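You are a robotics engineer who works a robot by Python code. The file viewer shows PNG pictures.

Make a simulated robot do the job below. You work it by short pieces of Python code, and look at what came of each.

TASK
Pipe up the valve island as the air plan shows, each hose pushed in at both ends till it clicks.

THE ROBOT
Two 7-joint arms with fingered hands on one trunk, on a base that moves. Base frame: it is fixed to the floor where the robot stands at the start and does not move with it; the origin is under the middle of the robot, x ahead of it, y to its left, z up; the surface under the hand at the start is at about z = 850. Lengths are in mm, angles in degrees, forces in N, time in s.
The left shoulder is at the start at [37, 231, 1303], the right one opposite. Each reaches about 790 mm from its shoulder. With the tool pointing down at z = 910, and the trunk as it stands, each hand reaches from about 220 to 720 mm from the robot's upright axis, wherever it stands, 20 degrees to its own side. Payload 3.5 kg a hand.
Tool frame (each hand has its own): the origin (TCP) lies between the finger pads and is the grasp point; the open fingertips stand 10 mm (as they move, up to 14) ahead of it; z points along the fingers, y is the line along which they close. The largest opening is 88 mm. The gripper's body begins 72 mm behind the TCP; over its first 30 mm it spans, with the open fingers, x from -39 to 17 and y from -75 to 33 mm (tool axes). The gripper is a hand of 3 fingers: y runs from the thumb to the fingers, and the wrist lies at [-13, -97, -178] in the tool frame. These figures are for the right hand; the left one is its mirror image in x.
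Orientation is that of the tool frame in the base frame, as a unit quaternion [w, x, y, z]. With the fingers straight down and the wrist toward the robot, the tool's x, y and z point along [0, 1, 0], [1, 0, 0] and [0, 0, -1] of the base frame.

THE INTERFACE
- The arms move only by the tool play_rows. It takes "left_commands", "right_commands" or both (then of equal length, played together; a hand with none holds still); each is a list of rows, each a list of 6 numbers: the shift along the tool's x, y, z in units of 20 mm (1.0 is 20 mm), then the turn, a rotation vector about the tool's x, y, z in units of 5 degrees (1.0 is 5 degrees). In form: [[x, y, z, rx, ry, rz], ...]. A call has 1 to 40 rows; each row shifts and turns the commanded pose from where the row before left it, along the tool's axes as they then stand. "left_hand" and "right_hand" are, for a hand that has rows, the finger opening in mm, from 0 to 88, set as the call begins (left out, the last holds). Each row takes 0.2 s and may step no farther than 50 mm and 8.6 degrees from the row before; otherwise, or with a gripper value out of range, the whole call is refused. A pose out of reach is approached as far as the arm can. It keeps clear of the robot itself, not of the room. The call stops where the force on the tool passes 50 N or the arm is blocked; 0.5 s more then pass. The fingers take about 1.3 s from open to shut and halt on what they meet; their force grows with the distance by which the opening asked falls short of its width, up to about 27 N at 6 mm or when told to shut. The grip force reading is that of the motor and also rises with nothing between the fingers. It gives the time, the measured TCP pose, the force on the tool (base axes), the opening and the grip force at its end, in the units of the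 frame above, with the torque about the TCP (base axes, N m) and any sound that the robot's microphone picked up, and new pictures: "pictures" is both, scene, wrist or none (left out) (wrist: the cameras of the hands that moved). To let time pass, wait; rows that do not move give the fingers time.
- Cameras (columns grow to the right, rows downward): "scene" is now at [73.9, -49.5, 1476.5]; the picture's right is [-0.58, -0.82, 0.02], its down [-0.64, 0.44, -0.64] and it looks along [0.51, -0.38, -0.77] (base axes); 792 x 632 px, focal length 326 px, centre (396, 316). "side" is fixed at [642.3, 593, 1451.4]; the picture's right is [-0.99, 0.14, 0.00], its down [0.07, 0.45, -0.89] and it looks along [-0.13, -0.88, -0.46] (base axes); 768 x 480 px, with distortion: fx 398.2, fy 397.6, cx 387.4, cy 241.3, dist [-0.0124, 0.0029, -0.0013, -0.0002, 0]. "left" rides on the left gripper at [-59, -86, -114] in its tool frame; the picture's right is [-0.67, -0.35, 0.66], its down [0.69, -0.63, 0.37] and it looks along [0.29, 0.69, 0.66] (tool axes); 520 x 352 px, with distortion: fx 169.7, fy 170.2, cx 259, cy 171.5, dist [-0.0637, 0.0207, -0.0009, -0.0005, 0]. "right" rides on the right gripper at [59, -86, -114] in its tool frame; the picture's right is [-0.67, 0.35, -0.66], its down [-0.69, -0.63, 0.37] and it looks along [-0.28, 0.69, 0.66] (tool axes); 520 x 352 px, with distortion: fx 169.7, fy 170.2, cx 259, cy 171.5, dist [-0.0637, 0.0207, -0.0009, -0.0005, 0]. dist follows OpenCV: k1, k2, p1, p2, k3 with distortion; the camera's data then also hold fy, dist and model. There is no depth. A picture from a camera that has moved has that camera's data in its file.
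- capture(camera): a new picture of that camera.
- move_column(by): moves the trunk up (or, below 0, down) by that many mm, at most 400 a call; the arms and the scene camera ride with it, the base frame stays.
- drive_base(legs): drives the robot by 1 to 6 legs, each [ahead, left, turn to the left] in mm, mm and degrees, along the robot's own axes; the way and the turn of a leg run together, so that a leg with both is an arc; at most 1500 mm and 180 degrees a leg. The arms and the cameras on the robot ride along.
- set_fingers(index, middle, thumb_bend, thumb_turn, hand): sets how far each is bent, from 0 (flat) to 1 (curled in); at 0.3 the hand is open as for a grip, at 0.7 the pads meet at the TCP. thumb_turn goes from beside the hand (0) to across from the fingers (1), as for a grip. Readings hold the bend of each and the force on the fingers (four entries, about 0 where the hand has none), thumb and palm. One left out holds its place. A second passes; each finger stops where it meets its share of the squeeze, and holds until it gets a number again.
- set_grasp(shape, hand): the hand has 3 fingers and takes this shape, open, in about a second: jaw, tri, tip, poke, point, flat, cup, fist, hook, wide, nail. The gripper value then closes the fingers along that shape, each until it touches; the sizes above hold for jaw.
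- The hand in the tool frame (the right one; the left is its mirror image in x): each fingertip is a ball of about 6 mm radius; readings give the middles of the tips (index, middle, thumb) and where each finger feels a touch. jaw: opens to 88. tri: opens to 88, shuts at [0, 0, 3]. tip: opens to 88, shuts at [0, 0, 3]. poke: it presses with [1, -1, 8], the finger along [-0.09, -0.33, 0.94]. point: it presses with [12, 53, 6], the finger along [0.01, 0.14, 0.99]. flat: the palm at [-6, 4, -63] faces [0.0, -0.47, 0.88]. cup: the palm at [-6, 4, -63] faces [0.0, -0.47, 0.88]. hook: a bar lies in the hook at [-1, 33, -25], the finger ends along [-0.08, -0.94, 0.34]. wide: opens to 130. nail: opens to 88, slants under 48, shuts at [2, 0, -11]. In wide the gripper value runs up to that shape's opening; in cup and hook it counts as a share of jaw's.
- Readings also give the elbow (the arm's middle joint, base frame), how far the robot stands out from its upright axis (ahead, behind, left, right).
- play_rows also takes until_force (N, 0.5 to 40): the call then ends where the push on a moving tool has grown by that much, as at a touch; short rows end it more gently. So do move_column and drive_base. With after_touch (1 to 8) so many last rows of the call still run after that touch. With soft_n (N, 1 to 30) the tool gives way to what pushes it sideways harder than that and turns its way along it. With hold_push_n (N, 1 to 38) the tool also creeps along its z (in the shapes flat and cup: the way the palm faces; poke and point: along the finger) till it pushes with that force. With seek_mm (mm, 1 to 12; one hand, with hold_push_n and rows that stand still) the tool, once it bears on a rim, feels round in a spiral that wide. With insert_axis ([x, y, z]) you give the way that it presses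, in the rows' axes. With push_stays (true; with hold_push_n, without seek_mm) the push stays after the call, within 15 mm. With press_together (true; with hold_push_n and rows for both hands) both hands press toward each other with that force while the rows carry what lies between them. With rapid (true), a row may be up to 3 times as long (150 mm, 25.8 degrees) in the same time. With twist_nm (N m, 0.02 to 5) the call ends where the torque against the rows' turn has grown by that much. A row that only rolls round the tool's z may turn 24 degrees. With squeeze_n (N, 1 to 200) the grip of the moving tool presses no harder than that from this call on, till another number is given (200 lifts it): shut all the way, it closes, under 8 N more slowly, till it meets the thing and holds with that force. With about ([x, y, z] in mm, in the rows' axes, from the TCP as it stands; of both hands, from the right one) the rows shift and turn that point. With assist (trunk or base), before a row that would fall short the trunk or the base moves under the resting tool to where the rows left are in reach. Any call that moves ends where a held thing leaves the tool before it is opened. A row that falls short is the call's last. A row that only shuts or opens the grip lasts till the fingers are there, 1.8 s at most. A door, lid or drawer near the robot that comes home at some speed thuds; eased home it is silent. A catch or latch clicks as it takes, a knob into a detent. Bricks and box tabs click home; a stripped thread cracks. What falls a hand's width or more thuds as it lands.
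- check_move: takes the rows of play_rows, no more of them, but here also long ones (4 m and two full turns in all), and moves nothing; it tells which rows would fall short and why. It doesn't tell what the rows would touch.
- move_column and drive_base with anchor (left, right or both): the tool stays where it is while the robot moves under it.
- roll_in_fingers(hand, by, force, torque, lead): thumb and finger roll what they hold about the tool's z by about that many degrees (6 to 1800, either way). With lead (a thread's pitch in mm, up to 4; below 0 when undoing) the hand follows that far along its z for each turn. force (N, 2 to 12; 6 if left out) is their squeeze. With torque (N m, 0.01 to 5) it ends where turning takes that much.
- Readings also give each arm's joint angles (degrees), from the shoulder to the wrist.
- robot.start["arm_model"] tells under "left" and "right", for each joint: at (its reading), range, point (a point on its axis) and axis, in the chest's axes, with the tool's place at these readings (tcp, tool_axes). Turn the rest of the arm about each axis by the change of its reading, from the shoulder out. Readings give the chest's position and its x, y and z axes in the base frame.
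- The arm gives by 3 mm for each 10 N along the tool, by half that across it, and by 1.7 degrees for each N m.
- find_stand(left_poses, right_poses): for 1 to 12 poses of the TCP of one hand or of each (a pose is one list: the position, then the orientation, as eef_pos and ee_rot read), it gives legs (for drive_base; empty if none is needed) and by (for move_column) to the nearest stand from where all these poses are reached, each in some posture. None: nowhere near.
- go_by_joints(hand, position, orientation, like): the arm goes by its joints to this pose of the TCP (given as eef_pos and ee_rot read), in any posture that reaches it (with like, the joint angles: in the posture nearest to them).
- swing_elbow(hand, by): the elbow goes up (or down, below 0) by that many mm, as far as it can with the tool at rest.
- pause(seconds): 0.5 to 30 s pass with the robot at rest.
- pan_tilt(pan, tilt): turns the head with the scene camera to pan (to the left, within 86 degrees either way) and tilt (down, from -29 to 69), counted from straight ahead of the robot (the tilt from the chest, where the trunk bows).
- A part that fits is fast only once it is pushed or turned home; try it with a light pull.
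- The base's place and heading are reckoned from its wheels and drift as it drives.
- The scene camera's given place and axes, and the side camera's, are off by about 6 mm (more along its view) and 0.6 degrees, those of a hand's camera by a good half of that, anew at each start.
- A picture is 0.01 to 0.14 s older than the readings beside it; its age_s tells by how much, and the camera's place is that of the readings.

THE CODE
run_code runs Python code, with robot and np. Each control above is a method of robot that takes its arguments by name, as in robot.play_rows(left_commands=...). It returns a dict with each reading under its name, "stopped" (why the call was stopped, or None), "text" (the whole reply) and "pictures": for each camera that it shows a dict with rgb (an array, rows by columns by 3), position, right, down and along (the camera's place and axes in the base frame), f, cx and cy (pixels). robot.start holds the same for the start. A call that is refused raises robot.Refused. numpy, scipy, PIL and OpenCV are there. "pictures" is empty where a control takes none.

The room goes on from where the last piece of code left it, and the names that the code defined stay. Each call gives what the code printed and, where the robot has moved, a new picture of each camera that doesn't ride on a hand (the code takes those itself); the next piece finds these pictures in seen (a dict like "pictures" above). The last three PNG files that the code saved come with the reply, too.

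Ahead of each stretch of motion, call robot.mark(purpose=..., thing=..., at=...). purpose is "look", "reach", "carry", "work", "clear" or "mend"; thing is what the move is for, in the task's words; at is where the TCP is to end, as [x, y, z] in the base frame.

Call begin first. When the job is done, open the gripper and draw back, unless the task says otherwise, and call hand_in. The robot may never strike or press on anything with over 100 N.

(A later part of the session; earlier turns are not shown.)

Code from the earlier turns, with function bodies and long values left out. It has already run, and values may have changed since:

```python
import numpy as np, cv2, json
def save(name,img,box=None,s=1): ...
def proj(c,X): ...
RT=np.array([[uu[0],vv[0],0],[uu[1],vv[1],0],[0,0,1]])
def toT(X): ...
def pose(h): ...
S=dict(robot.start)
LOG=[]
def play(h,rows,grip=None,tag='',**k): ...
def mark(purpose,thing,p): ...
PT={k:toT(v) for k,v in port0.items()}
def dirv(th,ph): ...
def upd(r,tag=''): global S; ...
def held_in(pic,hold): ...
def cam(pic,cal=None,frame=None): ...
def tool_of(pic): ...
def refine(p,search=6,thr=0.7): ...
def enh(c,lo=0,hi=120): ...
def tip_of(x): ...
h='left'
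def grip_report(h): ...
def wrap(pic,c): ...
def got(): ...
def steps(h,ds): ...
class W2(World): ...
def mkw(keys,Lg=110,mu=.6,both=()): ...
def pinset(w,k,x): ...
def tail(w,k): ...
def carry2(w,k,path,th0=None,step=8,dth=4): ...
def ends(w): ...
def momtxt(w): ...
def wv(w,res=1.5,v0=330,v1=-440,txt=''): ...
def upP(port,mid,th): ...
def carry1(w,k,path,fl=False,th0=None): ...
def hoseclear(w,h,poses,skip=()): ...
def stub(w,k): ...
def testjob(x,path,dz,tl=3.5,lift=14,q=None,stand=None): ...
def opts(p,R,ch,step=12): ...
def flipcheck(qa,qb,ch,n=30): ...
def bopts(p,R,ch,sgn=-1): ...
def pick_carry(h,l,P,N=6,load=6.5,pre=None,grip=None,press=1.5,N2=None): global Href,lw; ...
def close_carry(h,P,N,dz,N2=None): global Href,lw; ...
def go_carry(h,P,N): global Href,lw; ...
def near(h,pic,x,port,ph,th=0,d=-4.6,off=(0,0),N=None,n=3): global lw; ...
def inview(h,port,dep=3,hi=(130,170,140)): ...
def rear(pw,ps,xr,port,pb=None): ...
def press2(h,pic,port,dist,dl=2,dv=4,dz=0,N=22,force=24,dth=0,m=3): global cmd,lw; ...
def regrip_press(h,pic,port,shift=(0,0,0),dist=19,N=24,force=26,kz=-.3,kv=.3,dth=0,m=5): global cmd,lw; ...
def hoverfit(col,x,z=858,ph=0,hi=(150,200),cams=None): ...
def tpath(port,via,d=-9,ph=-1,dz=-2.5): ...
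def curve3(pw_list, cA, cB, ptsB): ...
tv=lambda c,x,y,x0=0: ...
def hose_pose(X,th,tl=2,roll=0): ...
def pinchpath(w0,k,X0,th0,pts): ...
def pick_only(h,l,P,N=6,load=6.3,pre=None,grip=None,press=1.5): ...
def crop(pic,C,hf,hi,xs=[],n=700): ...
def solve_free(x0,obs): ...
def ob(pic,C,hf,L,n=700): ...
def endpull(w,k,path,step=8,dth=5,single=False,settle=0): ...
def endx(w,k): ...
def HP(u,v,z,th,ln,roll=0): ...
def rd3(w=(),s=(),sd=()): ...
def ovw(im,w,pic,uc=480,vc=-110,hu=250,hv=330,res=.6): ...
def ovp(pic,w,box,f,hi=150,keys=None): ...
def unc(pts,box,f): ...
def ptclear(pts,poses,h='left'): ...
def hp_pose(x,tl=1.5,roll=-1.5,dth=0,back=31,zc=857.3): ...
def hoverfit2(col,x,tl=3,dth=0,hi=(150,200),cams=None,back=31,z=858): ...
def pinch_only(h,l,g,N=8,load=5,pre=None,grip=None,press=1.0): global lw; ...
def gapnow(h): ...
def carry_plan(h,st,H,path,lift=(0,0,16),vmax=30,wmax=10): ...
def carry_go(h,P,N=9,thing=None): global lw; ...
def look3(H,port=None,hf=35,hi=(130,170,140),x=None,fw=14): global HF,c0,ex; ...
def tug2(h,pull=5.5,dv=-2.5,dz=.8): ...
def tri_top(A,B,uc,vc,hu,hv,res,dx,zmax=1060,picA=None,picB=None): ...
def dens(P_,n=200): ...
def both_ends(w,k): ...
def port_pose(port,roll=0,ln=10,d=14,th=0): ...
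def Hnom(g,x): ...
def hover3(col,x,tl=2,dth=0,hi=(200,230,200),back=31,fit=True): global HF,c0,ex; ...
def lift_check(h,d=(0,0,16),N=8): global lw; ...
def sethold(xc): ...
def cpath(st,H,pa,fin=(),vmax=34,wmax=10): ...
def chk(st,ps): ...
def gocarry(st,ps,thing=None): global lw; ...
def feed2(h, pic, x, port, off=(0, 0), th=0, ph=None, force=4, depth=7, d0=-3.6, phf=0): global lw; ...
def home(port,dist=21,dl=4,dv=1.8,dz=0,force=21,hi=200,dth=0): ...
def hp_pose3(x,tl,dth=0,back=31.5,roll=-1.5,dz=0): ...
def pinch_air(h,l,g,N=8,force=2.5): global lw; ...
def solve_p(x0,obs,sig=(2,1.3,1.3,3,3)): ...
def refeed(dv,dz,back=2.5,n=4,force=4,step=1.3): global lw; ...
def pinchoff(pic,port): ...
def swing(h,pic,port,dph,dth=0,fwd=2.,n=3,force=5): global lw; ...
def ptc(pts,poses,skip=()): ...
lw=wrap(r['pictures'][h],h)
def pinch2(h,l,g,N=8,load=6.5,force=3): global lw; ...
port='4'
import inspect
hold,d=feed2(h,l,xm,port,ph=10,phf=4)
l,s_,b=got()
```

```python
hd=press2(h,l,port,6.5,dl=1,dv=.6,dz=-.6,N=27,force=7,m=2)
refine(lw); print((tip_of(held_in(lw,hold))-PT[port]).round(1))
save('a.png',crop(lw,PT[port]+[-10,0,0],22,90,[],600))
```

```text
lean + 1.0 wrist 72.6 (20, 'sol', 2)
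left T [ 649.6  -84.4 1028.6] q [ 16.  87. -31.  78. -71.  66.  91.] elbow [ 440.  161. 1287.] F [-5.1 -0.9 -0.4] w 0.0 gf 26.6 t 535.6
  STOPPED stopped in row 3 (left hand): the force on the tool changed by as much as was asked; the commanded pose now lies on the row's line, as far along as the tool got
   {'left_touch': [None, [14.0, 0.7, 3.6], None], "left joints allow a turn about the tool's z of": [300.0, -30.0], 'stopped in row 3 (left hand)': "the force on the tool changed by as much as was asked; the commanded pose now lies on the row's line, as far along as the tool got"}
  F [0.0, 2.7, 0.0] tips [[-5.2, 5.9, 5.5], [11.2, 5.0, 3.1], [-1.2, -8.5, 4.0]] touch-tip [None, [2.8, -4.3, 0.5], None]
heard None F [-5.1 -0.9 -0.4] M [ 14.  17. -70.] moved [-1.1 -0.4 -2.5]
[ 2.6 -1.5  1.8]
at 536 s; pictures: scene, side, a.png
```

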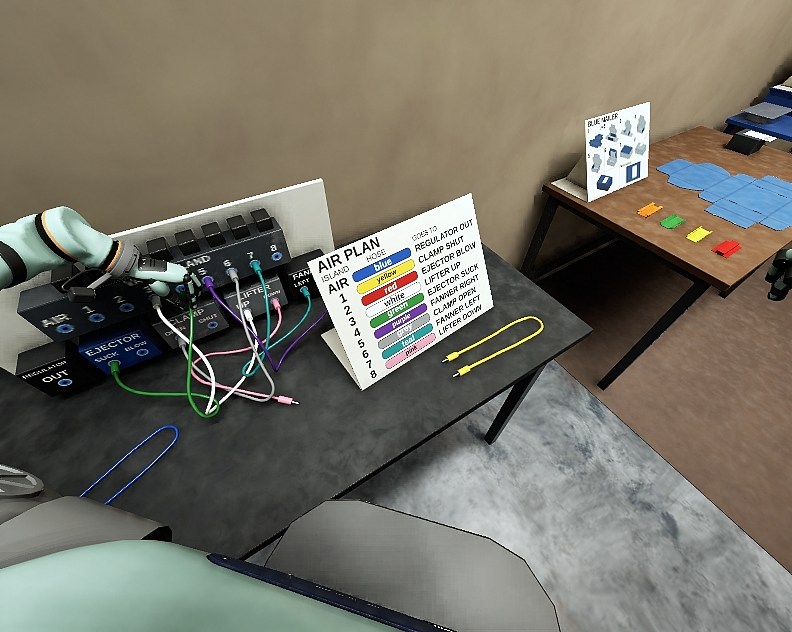

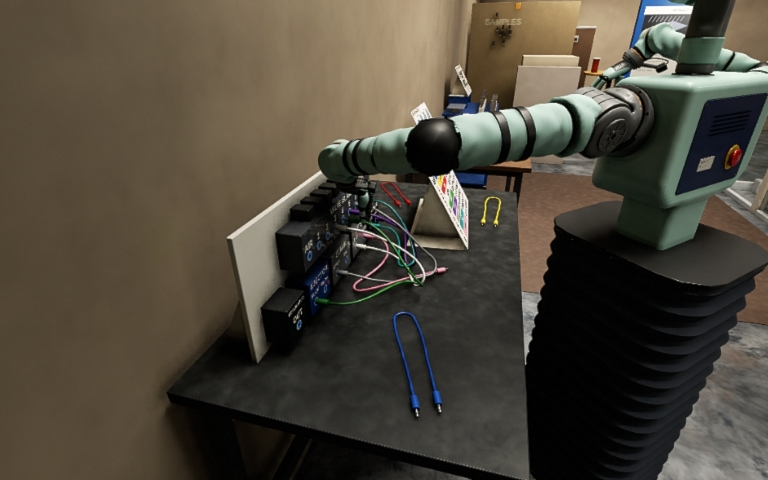

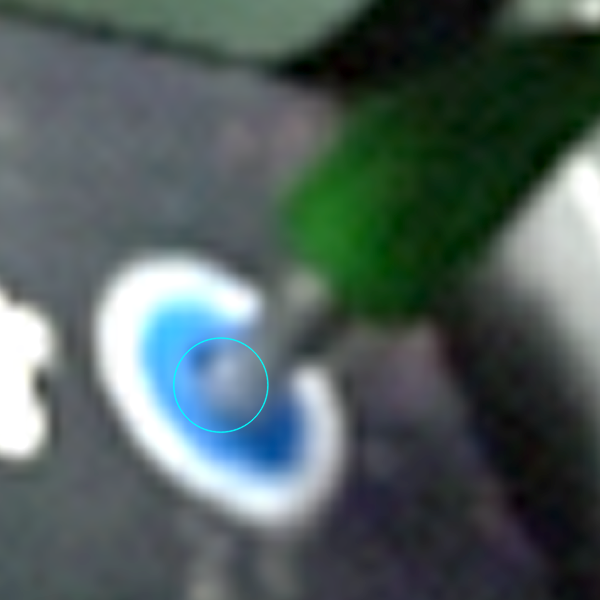

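```python
print(len(LOG), type(LOG[-1]), [type(e) for e in LOG[-1]] if isinstance(LOG[-1],tuple) else '')
for i,e in enumerate(LOG):
    d=[k for k in e if isinstance(k,dict)][-1] if isinstance(e,tuple) else e
    if i<len(LOG)-75: continue
    p=toT(np.array(d['left_eef_pos']))
    if p[0]>625:
        print(i,[k for k in e if not isinstance(k,dict) and len(str(k))<30],d.get('time',d.get('t')),p.round(1),(np.array(d['left_ft_force'])@RT).round(1),d.get('left_grip_force'),d.get('heard'),str(d.get('stopped'))[:22],list(d.get('pictures',{}).keys()))
```

```text
240 <class 'tuple'> [<class 'str'>, <class 'dict'>]
165 [''] 363.9 [ 678.1 -232.5 1025.6] [-0.8  0.8 -0.8] 10.3 None stopped in row 8 (left ['scene', 'right', 'left', 'side']
166 [''] 365.4 [ 681.1 -234.7 1031.5] [-5.7  0.2 -1.6] 9.8 None None ['scene', 'right', 'left', 'side']
167 [''] 366.7 [ 689.3 -229.9 1034.8] [-11.1  -2.3   3.7] 21.8 None None ['scene', 'right', 'left', 'side']
168 [''] 368.0 [ 681.  -231.5 1029.7] [-0.3 -0.3 -0.3] 0.1 None None ['scene', 'right', 'left', 'side']
169 [''] 370.1 [ 693.2 -231.4 1025.6] [-11.3  -3.4   0.1] 23.8 snap None ['scene', 'right', 'left', 'side']
170 [''] 371.1 [ 689.1 -228.9 1025.6] [12.  -1.5  0.6] 24.4 None None ['scene', 'right', 'left', 'side']
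174 [''] 385.2 [ 665.1 -130.9 1027.6] [-0.5  0.1  0.3] 5.2 None None ['scene', 'right', 'left', 'side']
175 [''] 386.4 [ 666.8 -130.3 1026. ] [-0.1  0.3  0.1] 8.9 thud stopped in row 3 (left ['scene', 'right', 'left', 'side']
184 [''] 414.9 [ 667.1 -130.5 1014.3] [-0.4 -0.2 -1.4] 6.5 None None ['scene', 'right', 'left', 'side']
185 [''] 417.3 [ 670.9 -130.4 1023.1] [ 0.5 -0.3 -0.4] 1.9 None None ['scene', 'right', 'left', 'side']
190 [''] 430.0 [ 634.9 -135.5 1013.4] [ 0.1  0.2 -0.5] 8.0 None None ['scene', 'right', 'left', 'side']
191 [''] 431.4 [ 642.7 -135.7 1027.6] [-1.  -0.2 -0.7] 8.1 None None ['scene', 'right', 'left', 'side']
192 [''] 433.3 [ 650.8 -138.  1031.5] [-2.  -0.1 -0.5] 7.9 None None ['scene', 'right', 'left', 'side']
193 [''] 435.0 [ 662.1 -132.1 1031.5] [-15.6  -1.6   0.3] 22.0 None None ['scene', 'right', 'left', 'side']
194 [''] 436.3 [ 665.6 -133.8 1029.9] [-9.1 -2.2  1.8] 26.7 snap stopped in row 3 (left ['scene', 'right', 'left', 'side']
195 [''] 437.2 [ 661.4 -134.3 1030.2] [ 1.7 -0.6  3.1] 26.8 None None ['scene', 'right', 'left', 'side']
196 [''] 438.1 [ 660.5 -133.7 1030.9] [7.2 1.  2.9] 26.7 None None ['scene', 'right', 'left', 'side']
201 [''] 452.8 [ 635.7 -184.1 1020.4] [-0.4  0.4 -0.5] 8.0 None None ['scene', 'right', 'left', 'side']
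202 [''] 453.9 [ 641.6 -184.6 1026.6] [-0.9  0.5  0.1] 8.2 None None ['scene', 'right', 'left', 'side']
203 [''] 455.8 [ 652.5 -183.3 1030.7] [-3.3 -0.4 -0.5] 7.8 None None ['scene', 'right', 'left', 'side']
204 [''] 457.7 [ 665.5 -182.  1031.1] [-17.6  -2.    0.3] 27.3 snap None ['scene', 'right', 'left', 'side']
205 [''] 458.6 [ 660.1 -185.2 1030.2] [7.8 0.3 1.6] 26.8 None None ['scene', 'right', 'left', 'side']
210 [''] 473.7 [ 639.8  -37.6 1016.7] [-0.3  0.6  0. ] 8.3 None None ['scene', 'right', 'left', 'side']
211 [''] 476.9 [ 653.4  -38.5 1026.3] [-3.7 -0.6  0.1] 8.1 None stopped in row 10 (lef ['scene', 'right', 'left', 'side']
212 [''] 478.6 [ 668.1  -37.5 1028.7] [-15.8  -2.   -0.1] 27.5 snap None ['scene', 'right', 'left', 'side']
213 [''] 479.7 [ 661.2  -38.4 1028.7] [6.  2.7 1.7] 27.7 None None ['scene', 'right', 'left', 'side']
218 [''] 493.6 [633.2 107.3 899.6] [-0.3  0.6  0. ] 7.7 None None ['scene', 'right', 'left', 'side']
219 [''] 494.7 [641.2 104.9 898.7] [ 0.2 -0.7  0.2] 8.2 None None ['scene', 'right', 'left', 'side']
220 [''] 496.5 [645.9 104.8 896.5] [-3.8  0.1 -0.6] 7.6 None stopped in row 7 (left ['scene', 'right', 'left', 'side']
221 [''] 497.2 [644.8 106.1 897.8] [-0.2  0.  -0.9] 7.7 None None ['scene', 'right', 'left', 'side']
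222 [''] 499.1 [650.8 106.6 898. ] [-3.2 -0.7 -0.1] 7.9 None stopped in row 7 (left ['scene', 'right', 'left', 'side']
223 [''] 500.2 [651.7 106.4 903.5] [-5.1 -1.1 -1. ] 8.1 None None ['scene', 'right', 'left', 'side']
224 [''] 502.6 [663.3 107.4 904.4] [-13.7  -2.    0.5] 27.4 snap stopped in row 8 (left ['scene', 'right', 'left', 'side']
225 [''] 503.6 [657.9 106.4 904.9] [ 8.9  0.2 -0.4] 26.7 None None ['scene', 'right', 'left', 'side']
235 [''] 529.1 [ 637.5  -82.2 1019.2] [-1.  -0.4  0.1] 8.1 None None ['scene', 'right', 'left', 'side']
236 [''] 531.6 [ 649.6  -83.7 1026.8] [-3.8 -0.4 -1. ] 7.9 None stopped in row 10 (lef ['scene', 'right', 'left', 'side']
237 [''] 532.8 [ 647.3  -83.5 1030.6] [-0.3 -0.  -0.5] 7.7 None None ['scene', 'right', 'left', 'side']
238 [''] 534.3 [ 650.2  -83.1 1030.9] [-3.9  0.8 -0.4] 7.8 None stopped in row 5 (left ['scene', 'right', 'left', 'side']
239 [''] 535.6 [ 649.6  -84.4 1028.6] [-5.1 -0.9 -0.4] 26.6 None stopped in row 3 (left ['scene', 'right', 'left', 'side']
at 536 s; pictures: none, as the robot has not moved
```

```python
l,s_,b=got()
def ticks(pic,port,hf,hi,N=800,c=(-18,0,0),ports=None):
    cc=cam(pic); ctr=PT[port]+np.array(c,float); p0=proj(cc,ctr)[0]; k=cc['f']/np.linalg.norm(ctr-cc['position'])*hf
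    M=np.array([[N/(2*k),0,N/2-p0[0]*N/(2*k)],[0,N/(2*k),N/2-p0[1]*N/(2*k)]])
    im=cv2.warpAffine(np.clip(cc['rgb'].astype(float)*255/hi,0,255).astype(np.uint8),M,(N,N),flags=cv2.INTER_CUBIC)
    for pt in (ports or [port]):
        for d in (0,-5,-10,-15,-20,-25,-30,-35,-40):
            q=M@np.r_[proj(cc,PT[pt]+[d,0,0])[0],1]; cv2.circle(im,tuple(int(round(a)) for a in q),3,(255,0,0) if d%10 else (255,255,0),-1)
    return im
save('a.png',np.hstack([ticks(l,port,24,90,c=(-14,0,0)),ticks(b,port,50,120,ports=['3','4','5'])]))
```

```text
at 536 s; pictures: a.png
```

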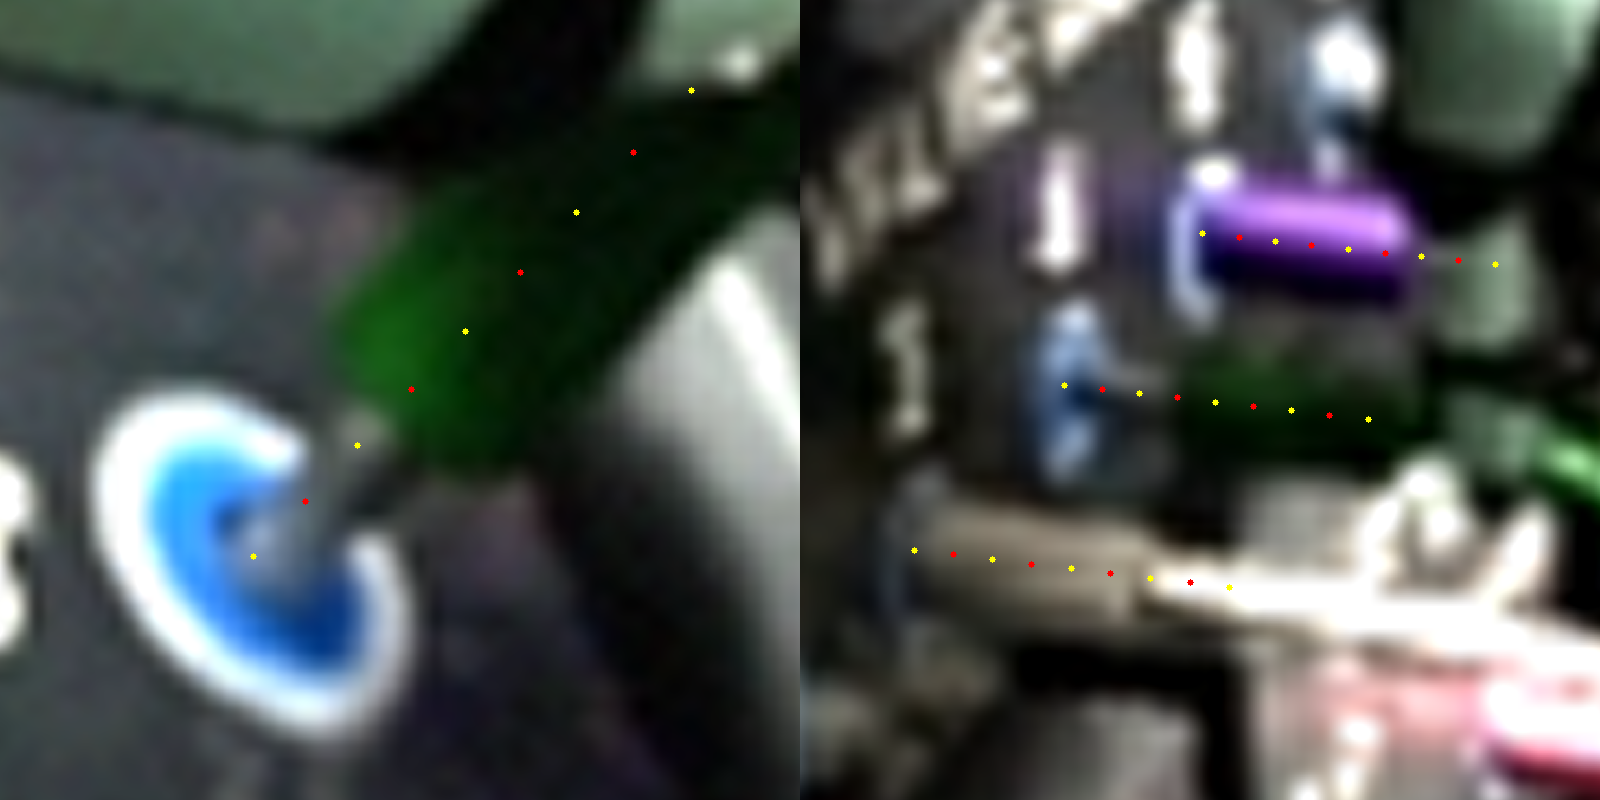

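```python
def avgpic(name,n=6):
    ps=[robot.capture(camera=name)['pictures'][name] for _ in range(n)]
    p=dict(ps[-1]); p['rgb']=np.mean([q['rgb'].astype(float) for q in ps],0).astype(np.uint8); w=wrap(p,name)
    if name!='side': refine(w)
    return w
sa=avgpic('scene'); la=avgpic('left')
save('a.png',np.hstack([ticks(la,port,15,90,c=(-7,0,0)),ticks(sa,port,26,150,c=(-16,0,0))]))
save('b.png',ticks(sa,port,80,200,N=1100,c=(-16,0,0),ports=['2','3','4','5','6']))
```

```text
at 536 s; pictures: a.png, b.png
```

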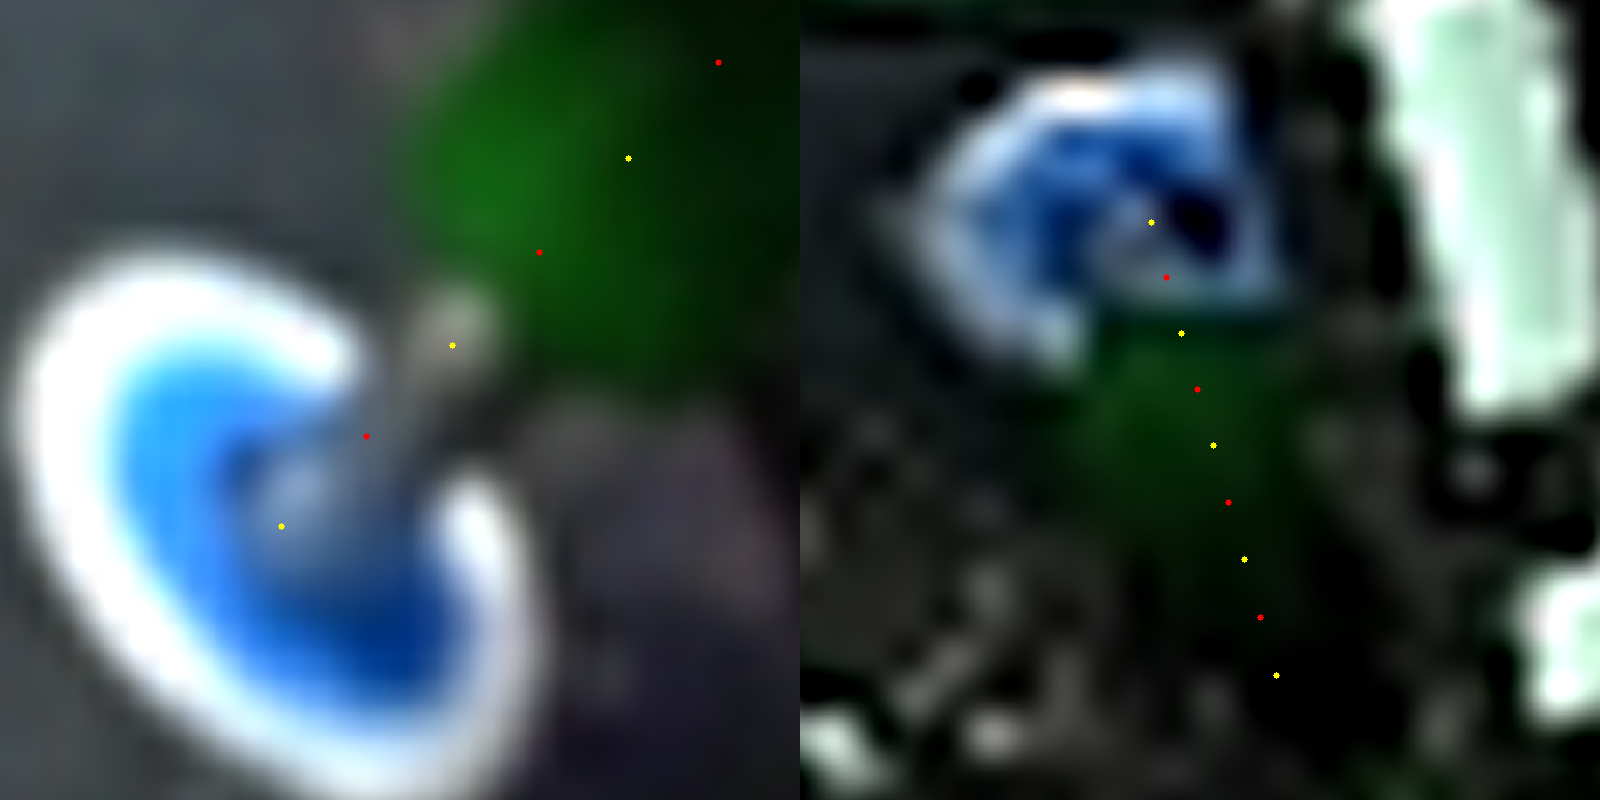

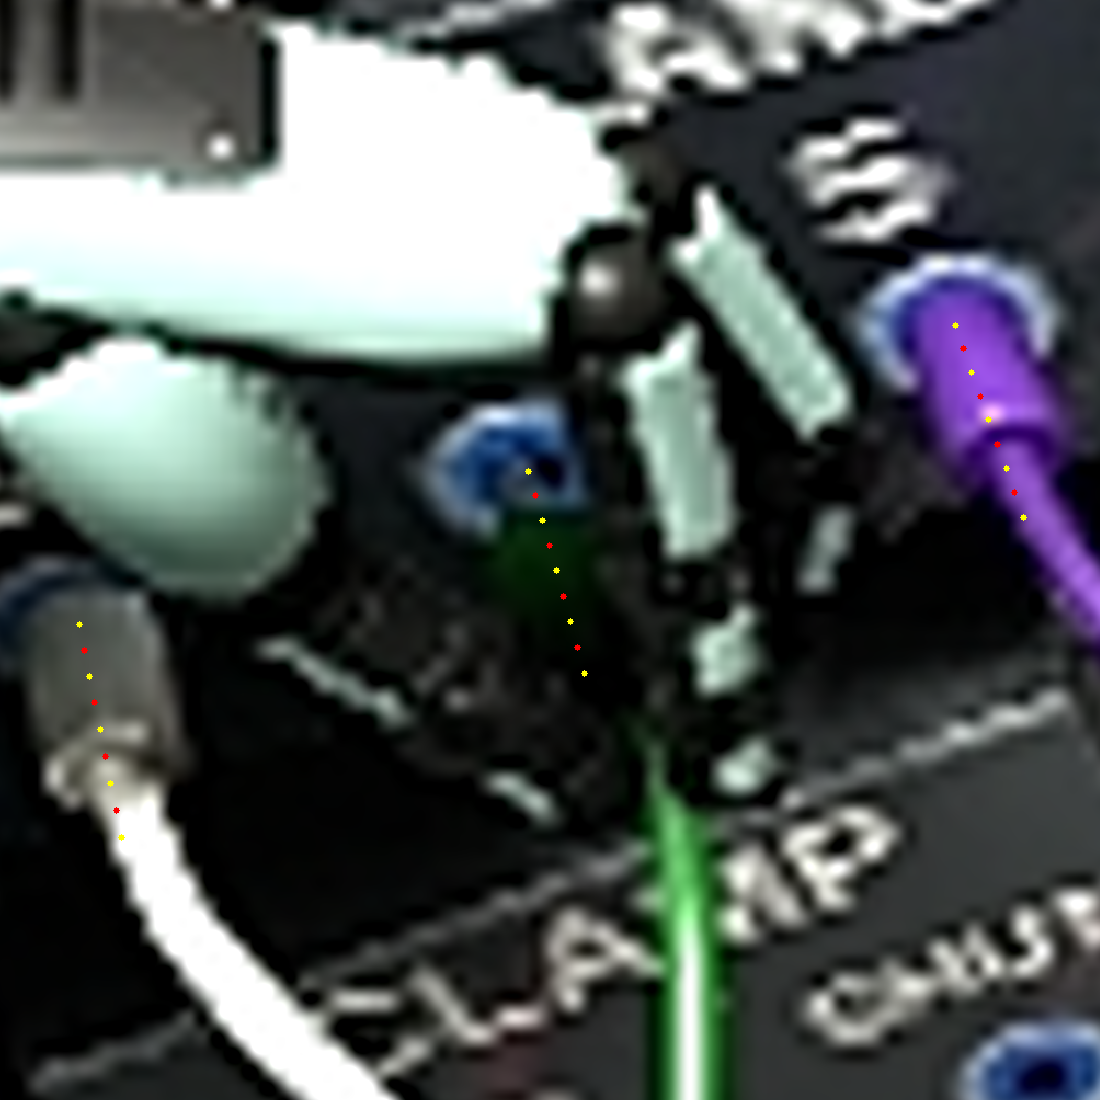

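```python
mark('mend','green hose into port 4',PT[port]+[-58,-4,2])
r=play(h,steps(h,[(-3.2,-.6,0),(0,-1.2,-.3)]),pictures='wrist')
sa=avgpic('scene'); la=avgpic('left'); print((tip_of(held_in(la,hold))-PT[port]).round(1))
save('a.png',np.hstack([ticks(la,port,15,90,c=(-7,0,0)),ticks(sa,port,26,150,c=(-16,0,0))]))
```

```text
left T [ 649.5  -85.7 1029.3] q [ 16.  87. -30.  79. -71.  65.  92.] elbow [ 440.  162. 1291.] F [ 0.3  0.1 -0.9] w 0.0 gf 12.9 t 536.6
   {'left_touch': [None, [14.1, 1.7, 4.4], None], "left joints allow a turn about the tool's z of": [300.0, -30.0]}
[ 1.9 -2.6  2.2]
at 538 s; pictures: scene, side, a.png
```

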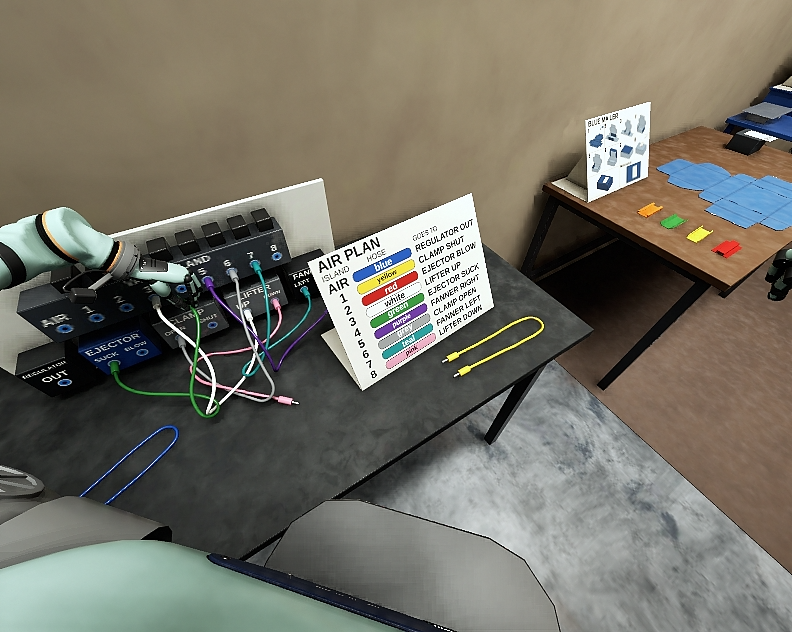

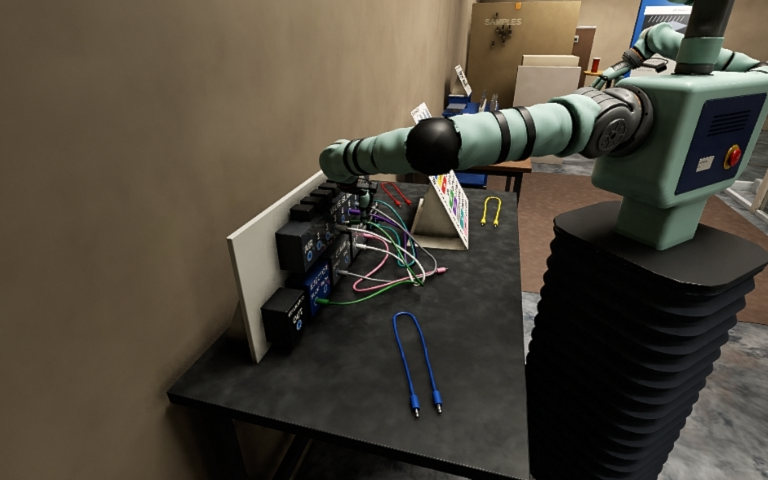

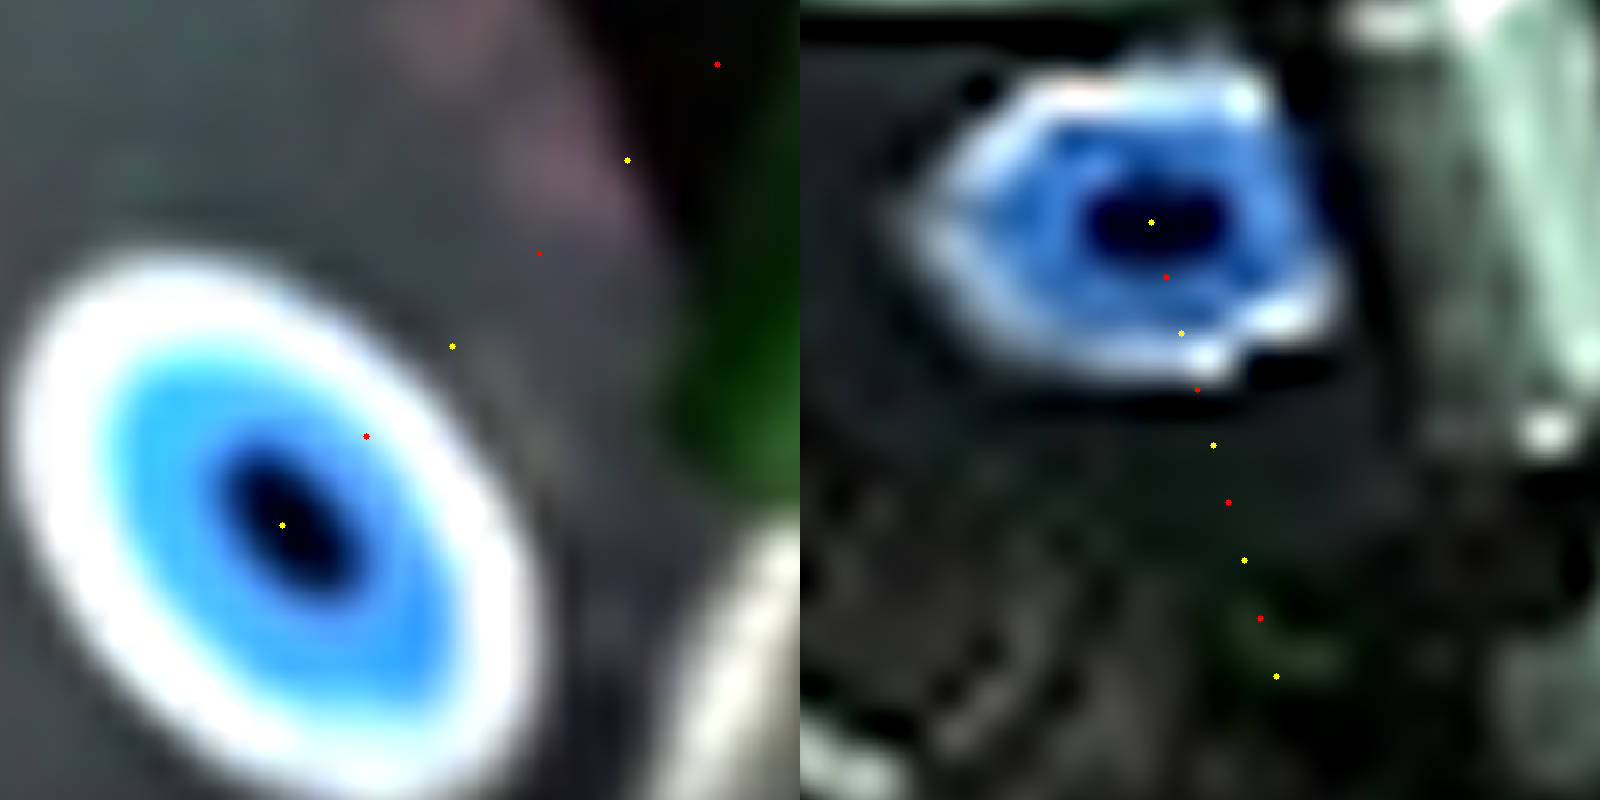

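```python
l=la; s_=sa; b=avgpic('side'); grip_report(h); print(S['left_bend'],S['left_grip_force'],S['left_gripper_width'])
c0=pose(h)[0]+[15,0,-18]; HF=(50,50,55); ex=[(PT[port],3.5)]
save('a.png',np.hstack([crop(p_,c0,f_,h_,[],600) for p_,f_,h_ in zip((l,s_,b),HF,(110,150,120))]))
```

```text
F [0.0, 0.4, 0.1] tips [[-8.0, 6.1, 5.1], [8.5, 4.5, 3.5], [-2.3, -8.0, 4.4]] touch-tip [None, [5.6, -2.8, 0.9], None]
[0.66, 0.7, 0.7, 1.0] 12.9 0.0
at 538 s; pictures: a.png
```

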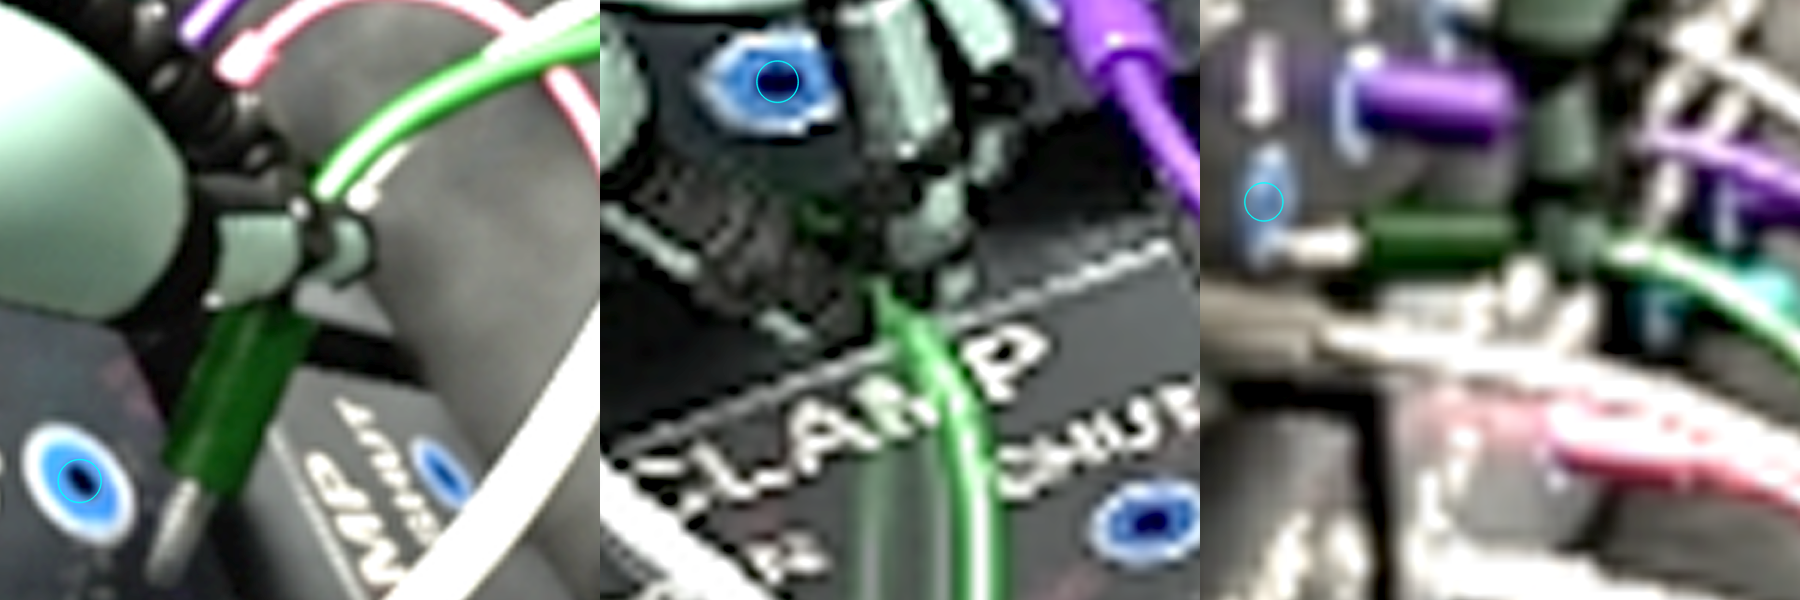

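```python
l=avgpic('left',3); s_=avgpic('scene',3); b=avgpic('side',3)
r=robot.capture(camera='side'); print({k:r[k] for k in r if k.startswith('left_') and k in ('left_grip_force','left_fingertips','left_touch','left_bend','left_finger forces','left_eef_pos')})
c0=pose(h)[0]+[28,3,-8]; HF=(35,35,43)
save('a.png',np.hstack([crop(p_,c0,f_,h_,[],600) for p_,f_,h_ in zip((l,s_,b),HF,(100,90,120))]))
```

```text
{}
at 538 s; pictures: a.png
```

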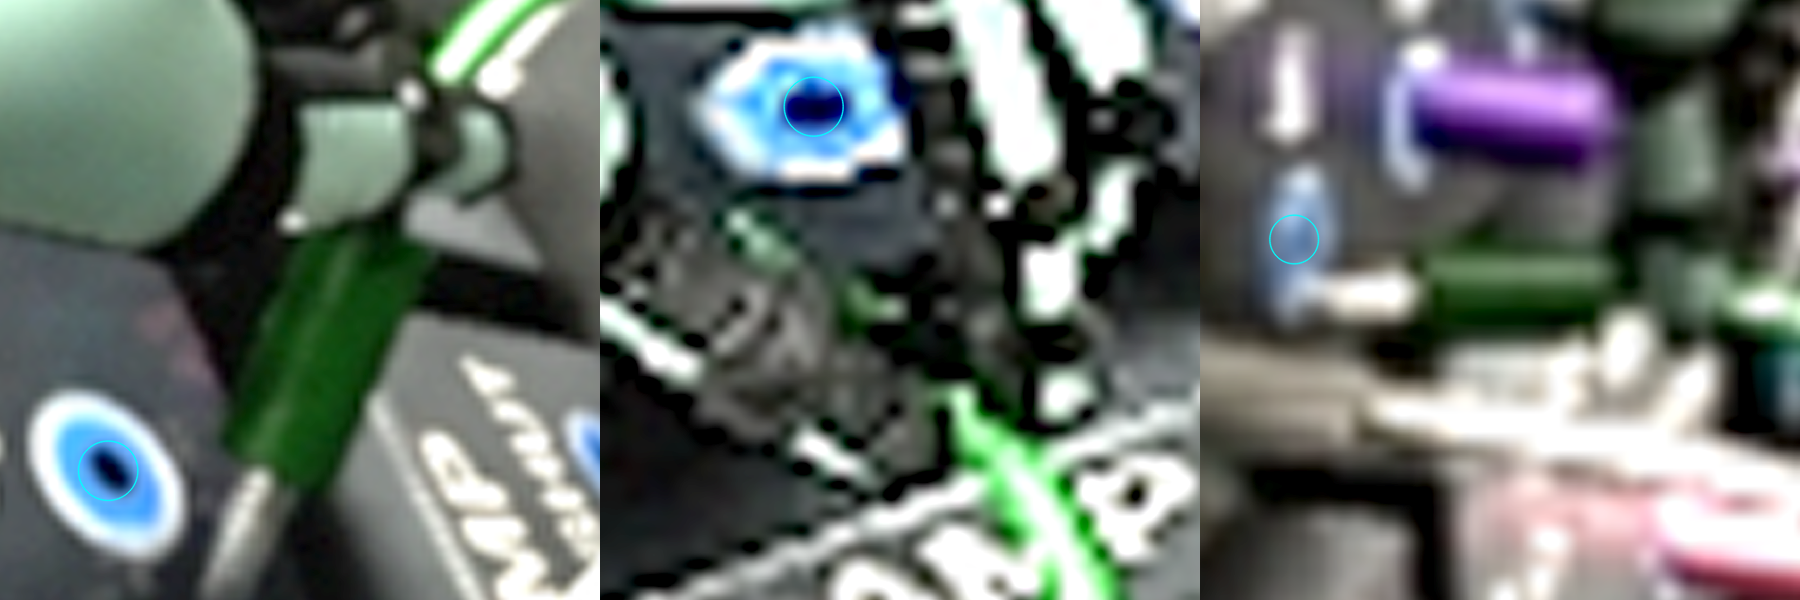

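```python
xg=np.r_[pose(h)[0]+[29,12,-4],20,0]
x=solve_p(xg,rd3(w=[('pt',268,475,13,.6),('ln',226,580,.5),('ln',360,255,.6)],sd=[('pt',1422,292,13,1.),('pt',1622,284,-13,1.5),('ln',1330,300,1)]),sig=(6,8,6,15,15))
save('a.png',np.hstack([crop(p_,c0,f_,h_,[x],600) for p_,f_,h_ in zip((l,s_,b),HF,(100,90,120))]))
p,R=tool_of(l); print('in tool',(R.T@(x[:3]-p)).round(1),(R.T@dirv(x[3],x[4])).round(2))
print(S['left_fingertips'],S['left_bend'])
```

```text
x [ 672.   -69.5 1030.7   26.4    0.7] d [-6.5  4.1  5.4  6.4  0.7] res [ 1.1 -1.3  0.3  0.4 -1.5 -0.6 -2.6 -0.9 -0.9] tip [-11.  24.   3.]
in tool [ 20.3 -19.2   0. ] [ 0.8 -0.5 -0. ]
[[-8.0, 6.1, 5.1], [8.5, 4.5, 3.5], [-2.3, -8.0, 4.4]] [0.66, 0.7, 0.7, 1.0]
at 538 s; pictures: a.png
```

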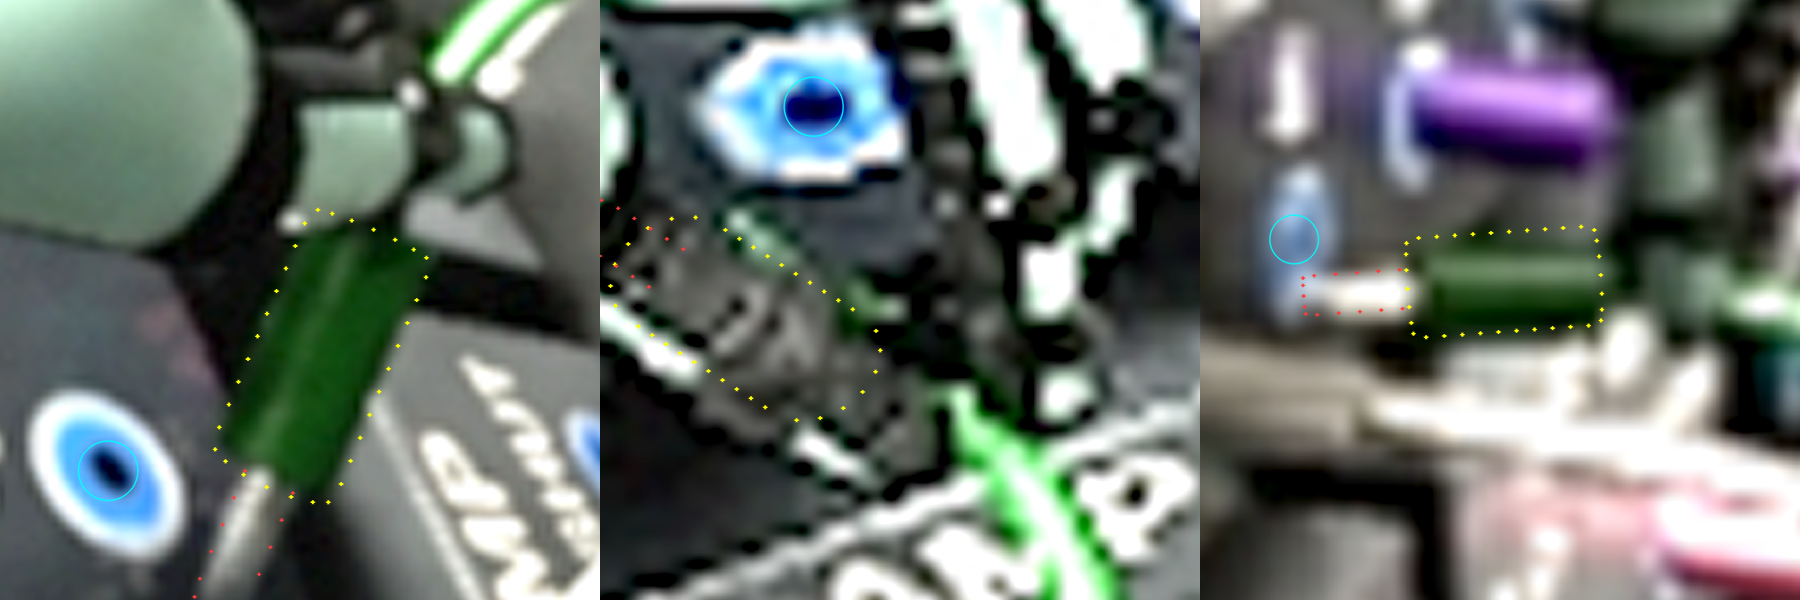

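```python
r=robot.pause(seconds=0.5); upd(r); grip_report(h); print(S['left_bend'],S['left_grip_force'],S.get('left_touch'),S['left_finger forces'], r.get('left_touch'))
l=avgpic('left',2)
save('a.png',crop(l,pose(h)[0]+[8,3,-4],36,110,[x],900))
save('b.png',enh(cam(l),0,160)['rgb'] if isinstance(enh(cam(l),0,160),dict) else enh(cam(l),0,160))
```

```text
F [0.1, 0.0, 0.0] tips [[-1.0, 5.3, 3.8], [8.4, -0.3, 1.5], [-2.3, -8.0, 4.4]] touch-tip [None, None, None]
[0.65, 0.72, 0.7, 1.0] 15.4 None [0.1, 0.0, 0.0, 0.0, 0.0, 0.1] None
at 539 s; pictures: scene, side, a.png, b.png
```

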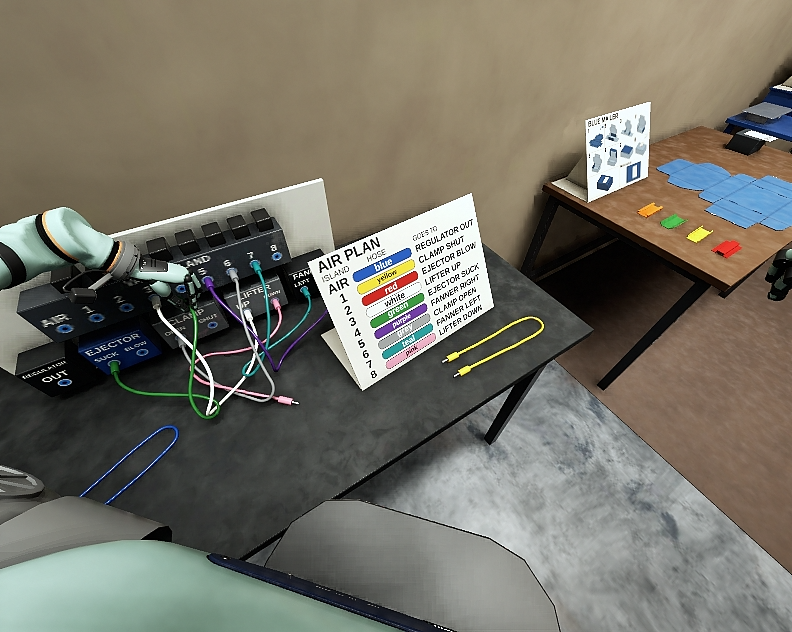

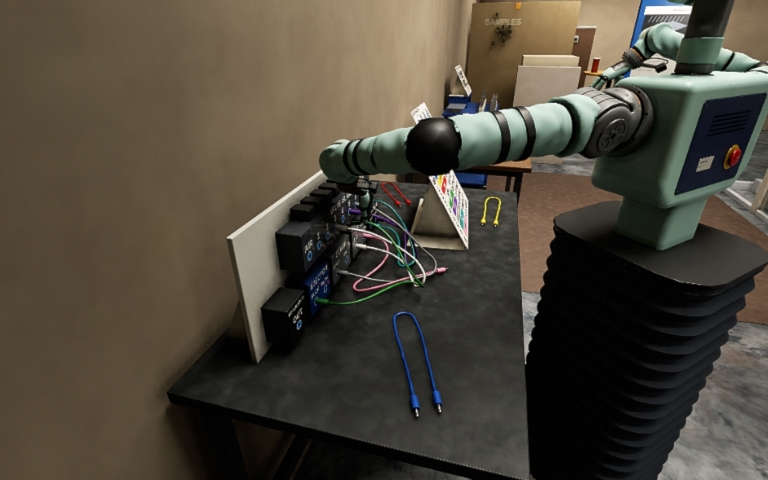

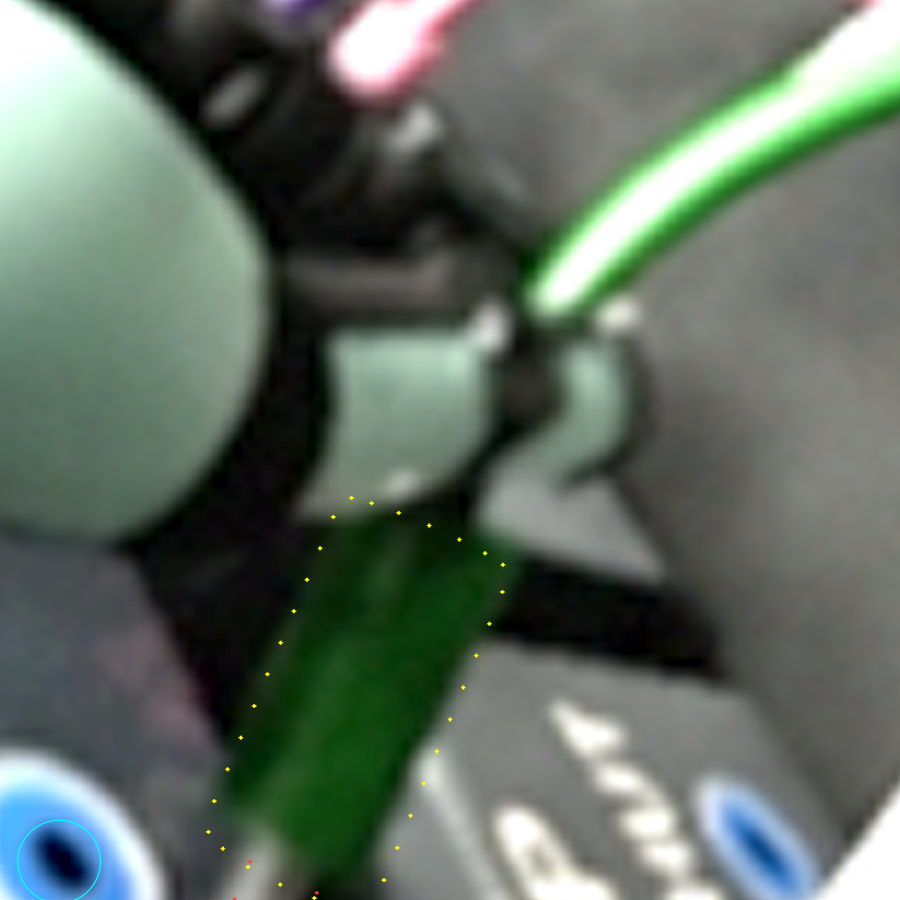

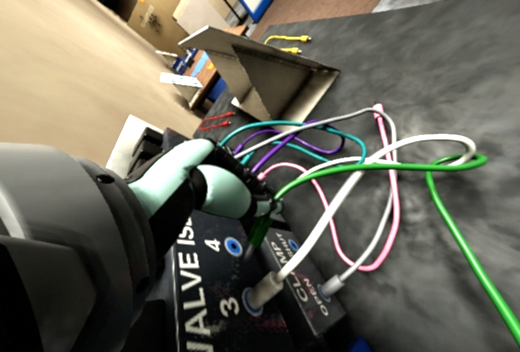

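```python
r=play(h,[[0]*6]*2,squeeze_n=8,grip=0,pictures='wrist'); grip_report(h); print(S['left_bend'])
l=wrap(robot.capture(camera='left')['pictures']['left'],h); refine(l)
l2=wrap(robot.capture(camera='left')['pictures']['left'],h); refine(l2)
save('a.png',np.hstack([crop(p_,pose(h)[0]+[18,6,-4],40,110,[x],700) for p_ in (l,l2)]))
```

```text
left T [ 649.3  -85.8 1029.3] q [ 16.  87. -30.  79. -71.  65.  92.] elbow [ 440.  162. 1291.] F [-1.2 -0.1 -1.3] w 0.0 gf 4.7 t 540.0
   {'left_mean force': [-0.03, 0.29, -0.35], 'left_touch': [None, [10.7, -1.9, 2.8], None], 'right_mean force': [0.03, -0.04, 0.26], "left joints allow a turn about the tool's z of": [300.0, -30.0]}
  F [0.0, 1.6, 0.0] tips [[-5.9, 4.7, 3.7], [8.9, 1.1, 1.9], [-6.1, -9.0, 4.1]] touch-tip [None, [1.8, -3.0, 0.9], None]
[0.66, 0.72, 0.7, 0.99]
at 540 s; pictures: scene, side, a.png
```

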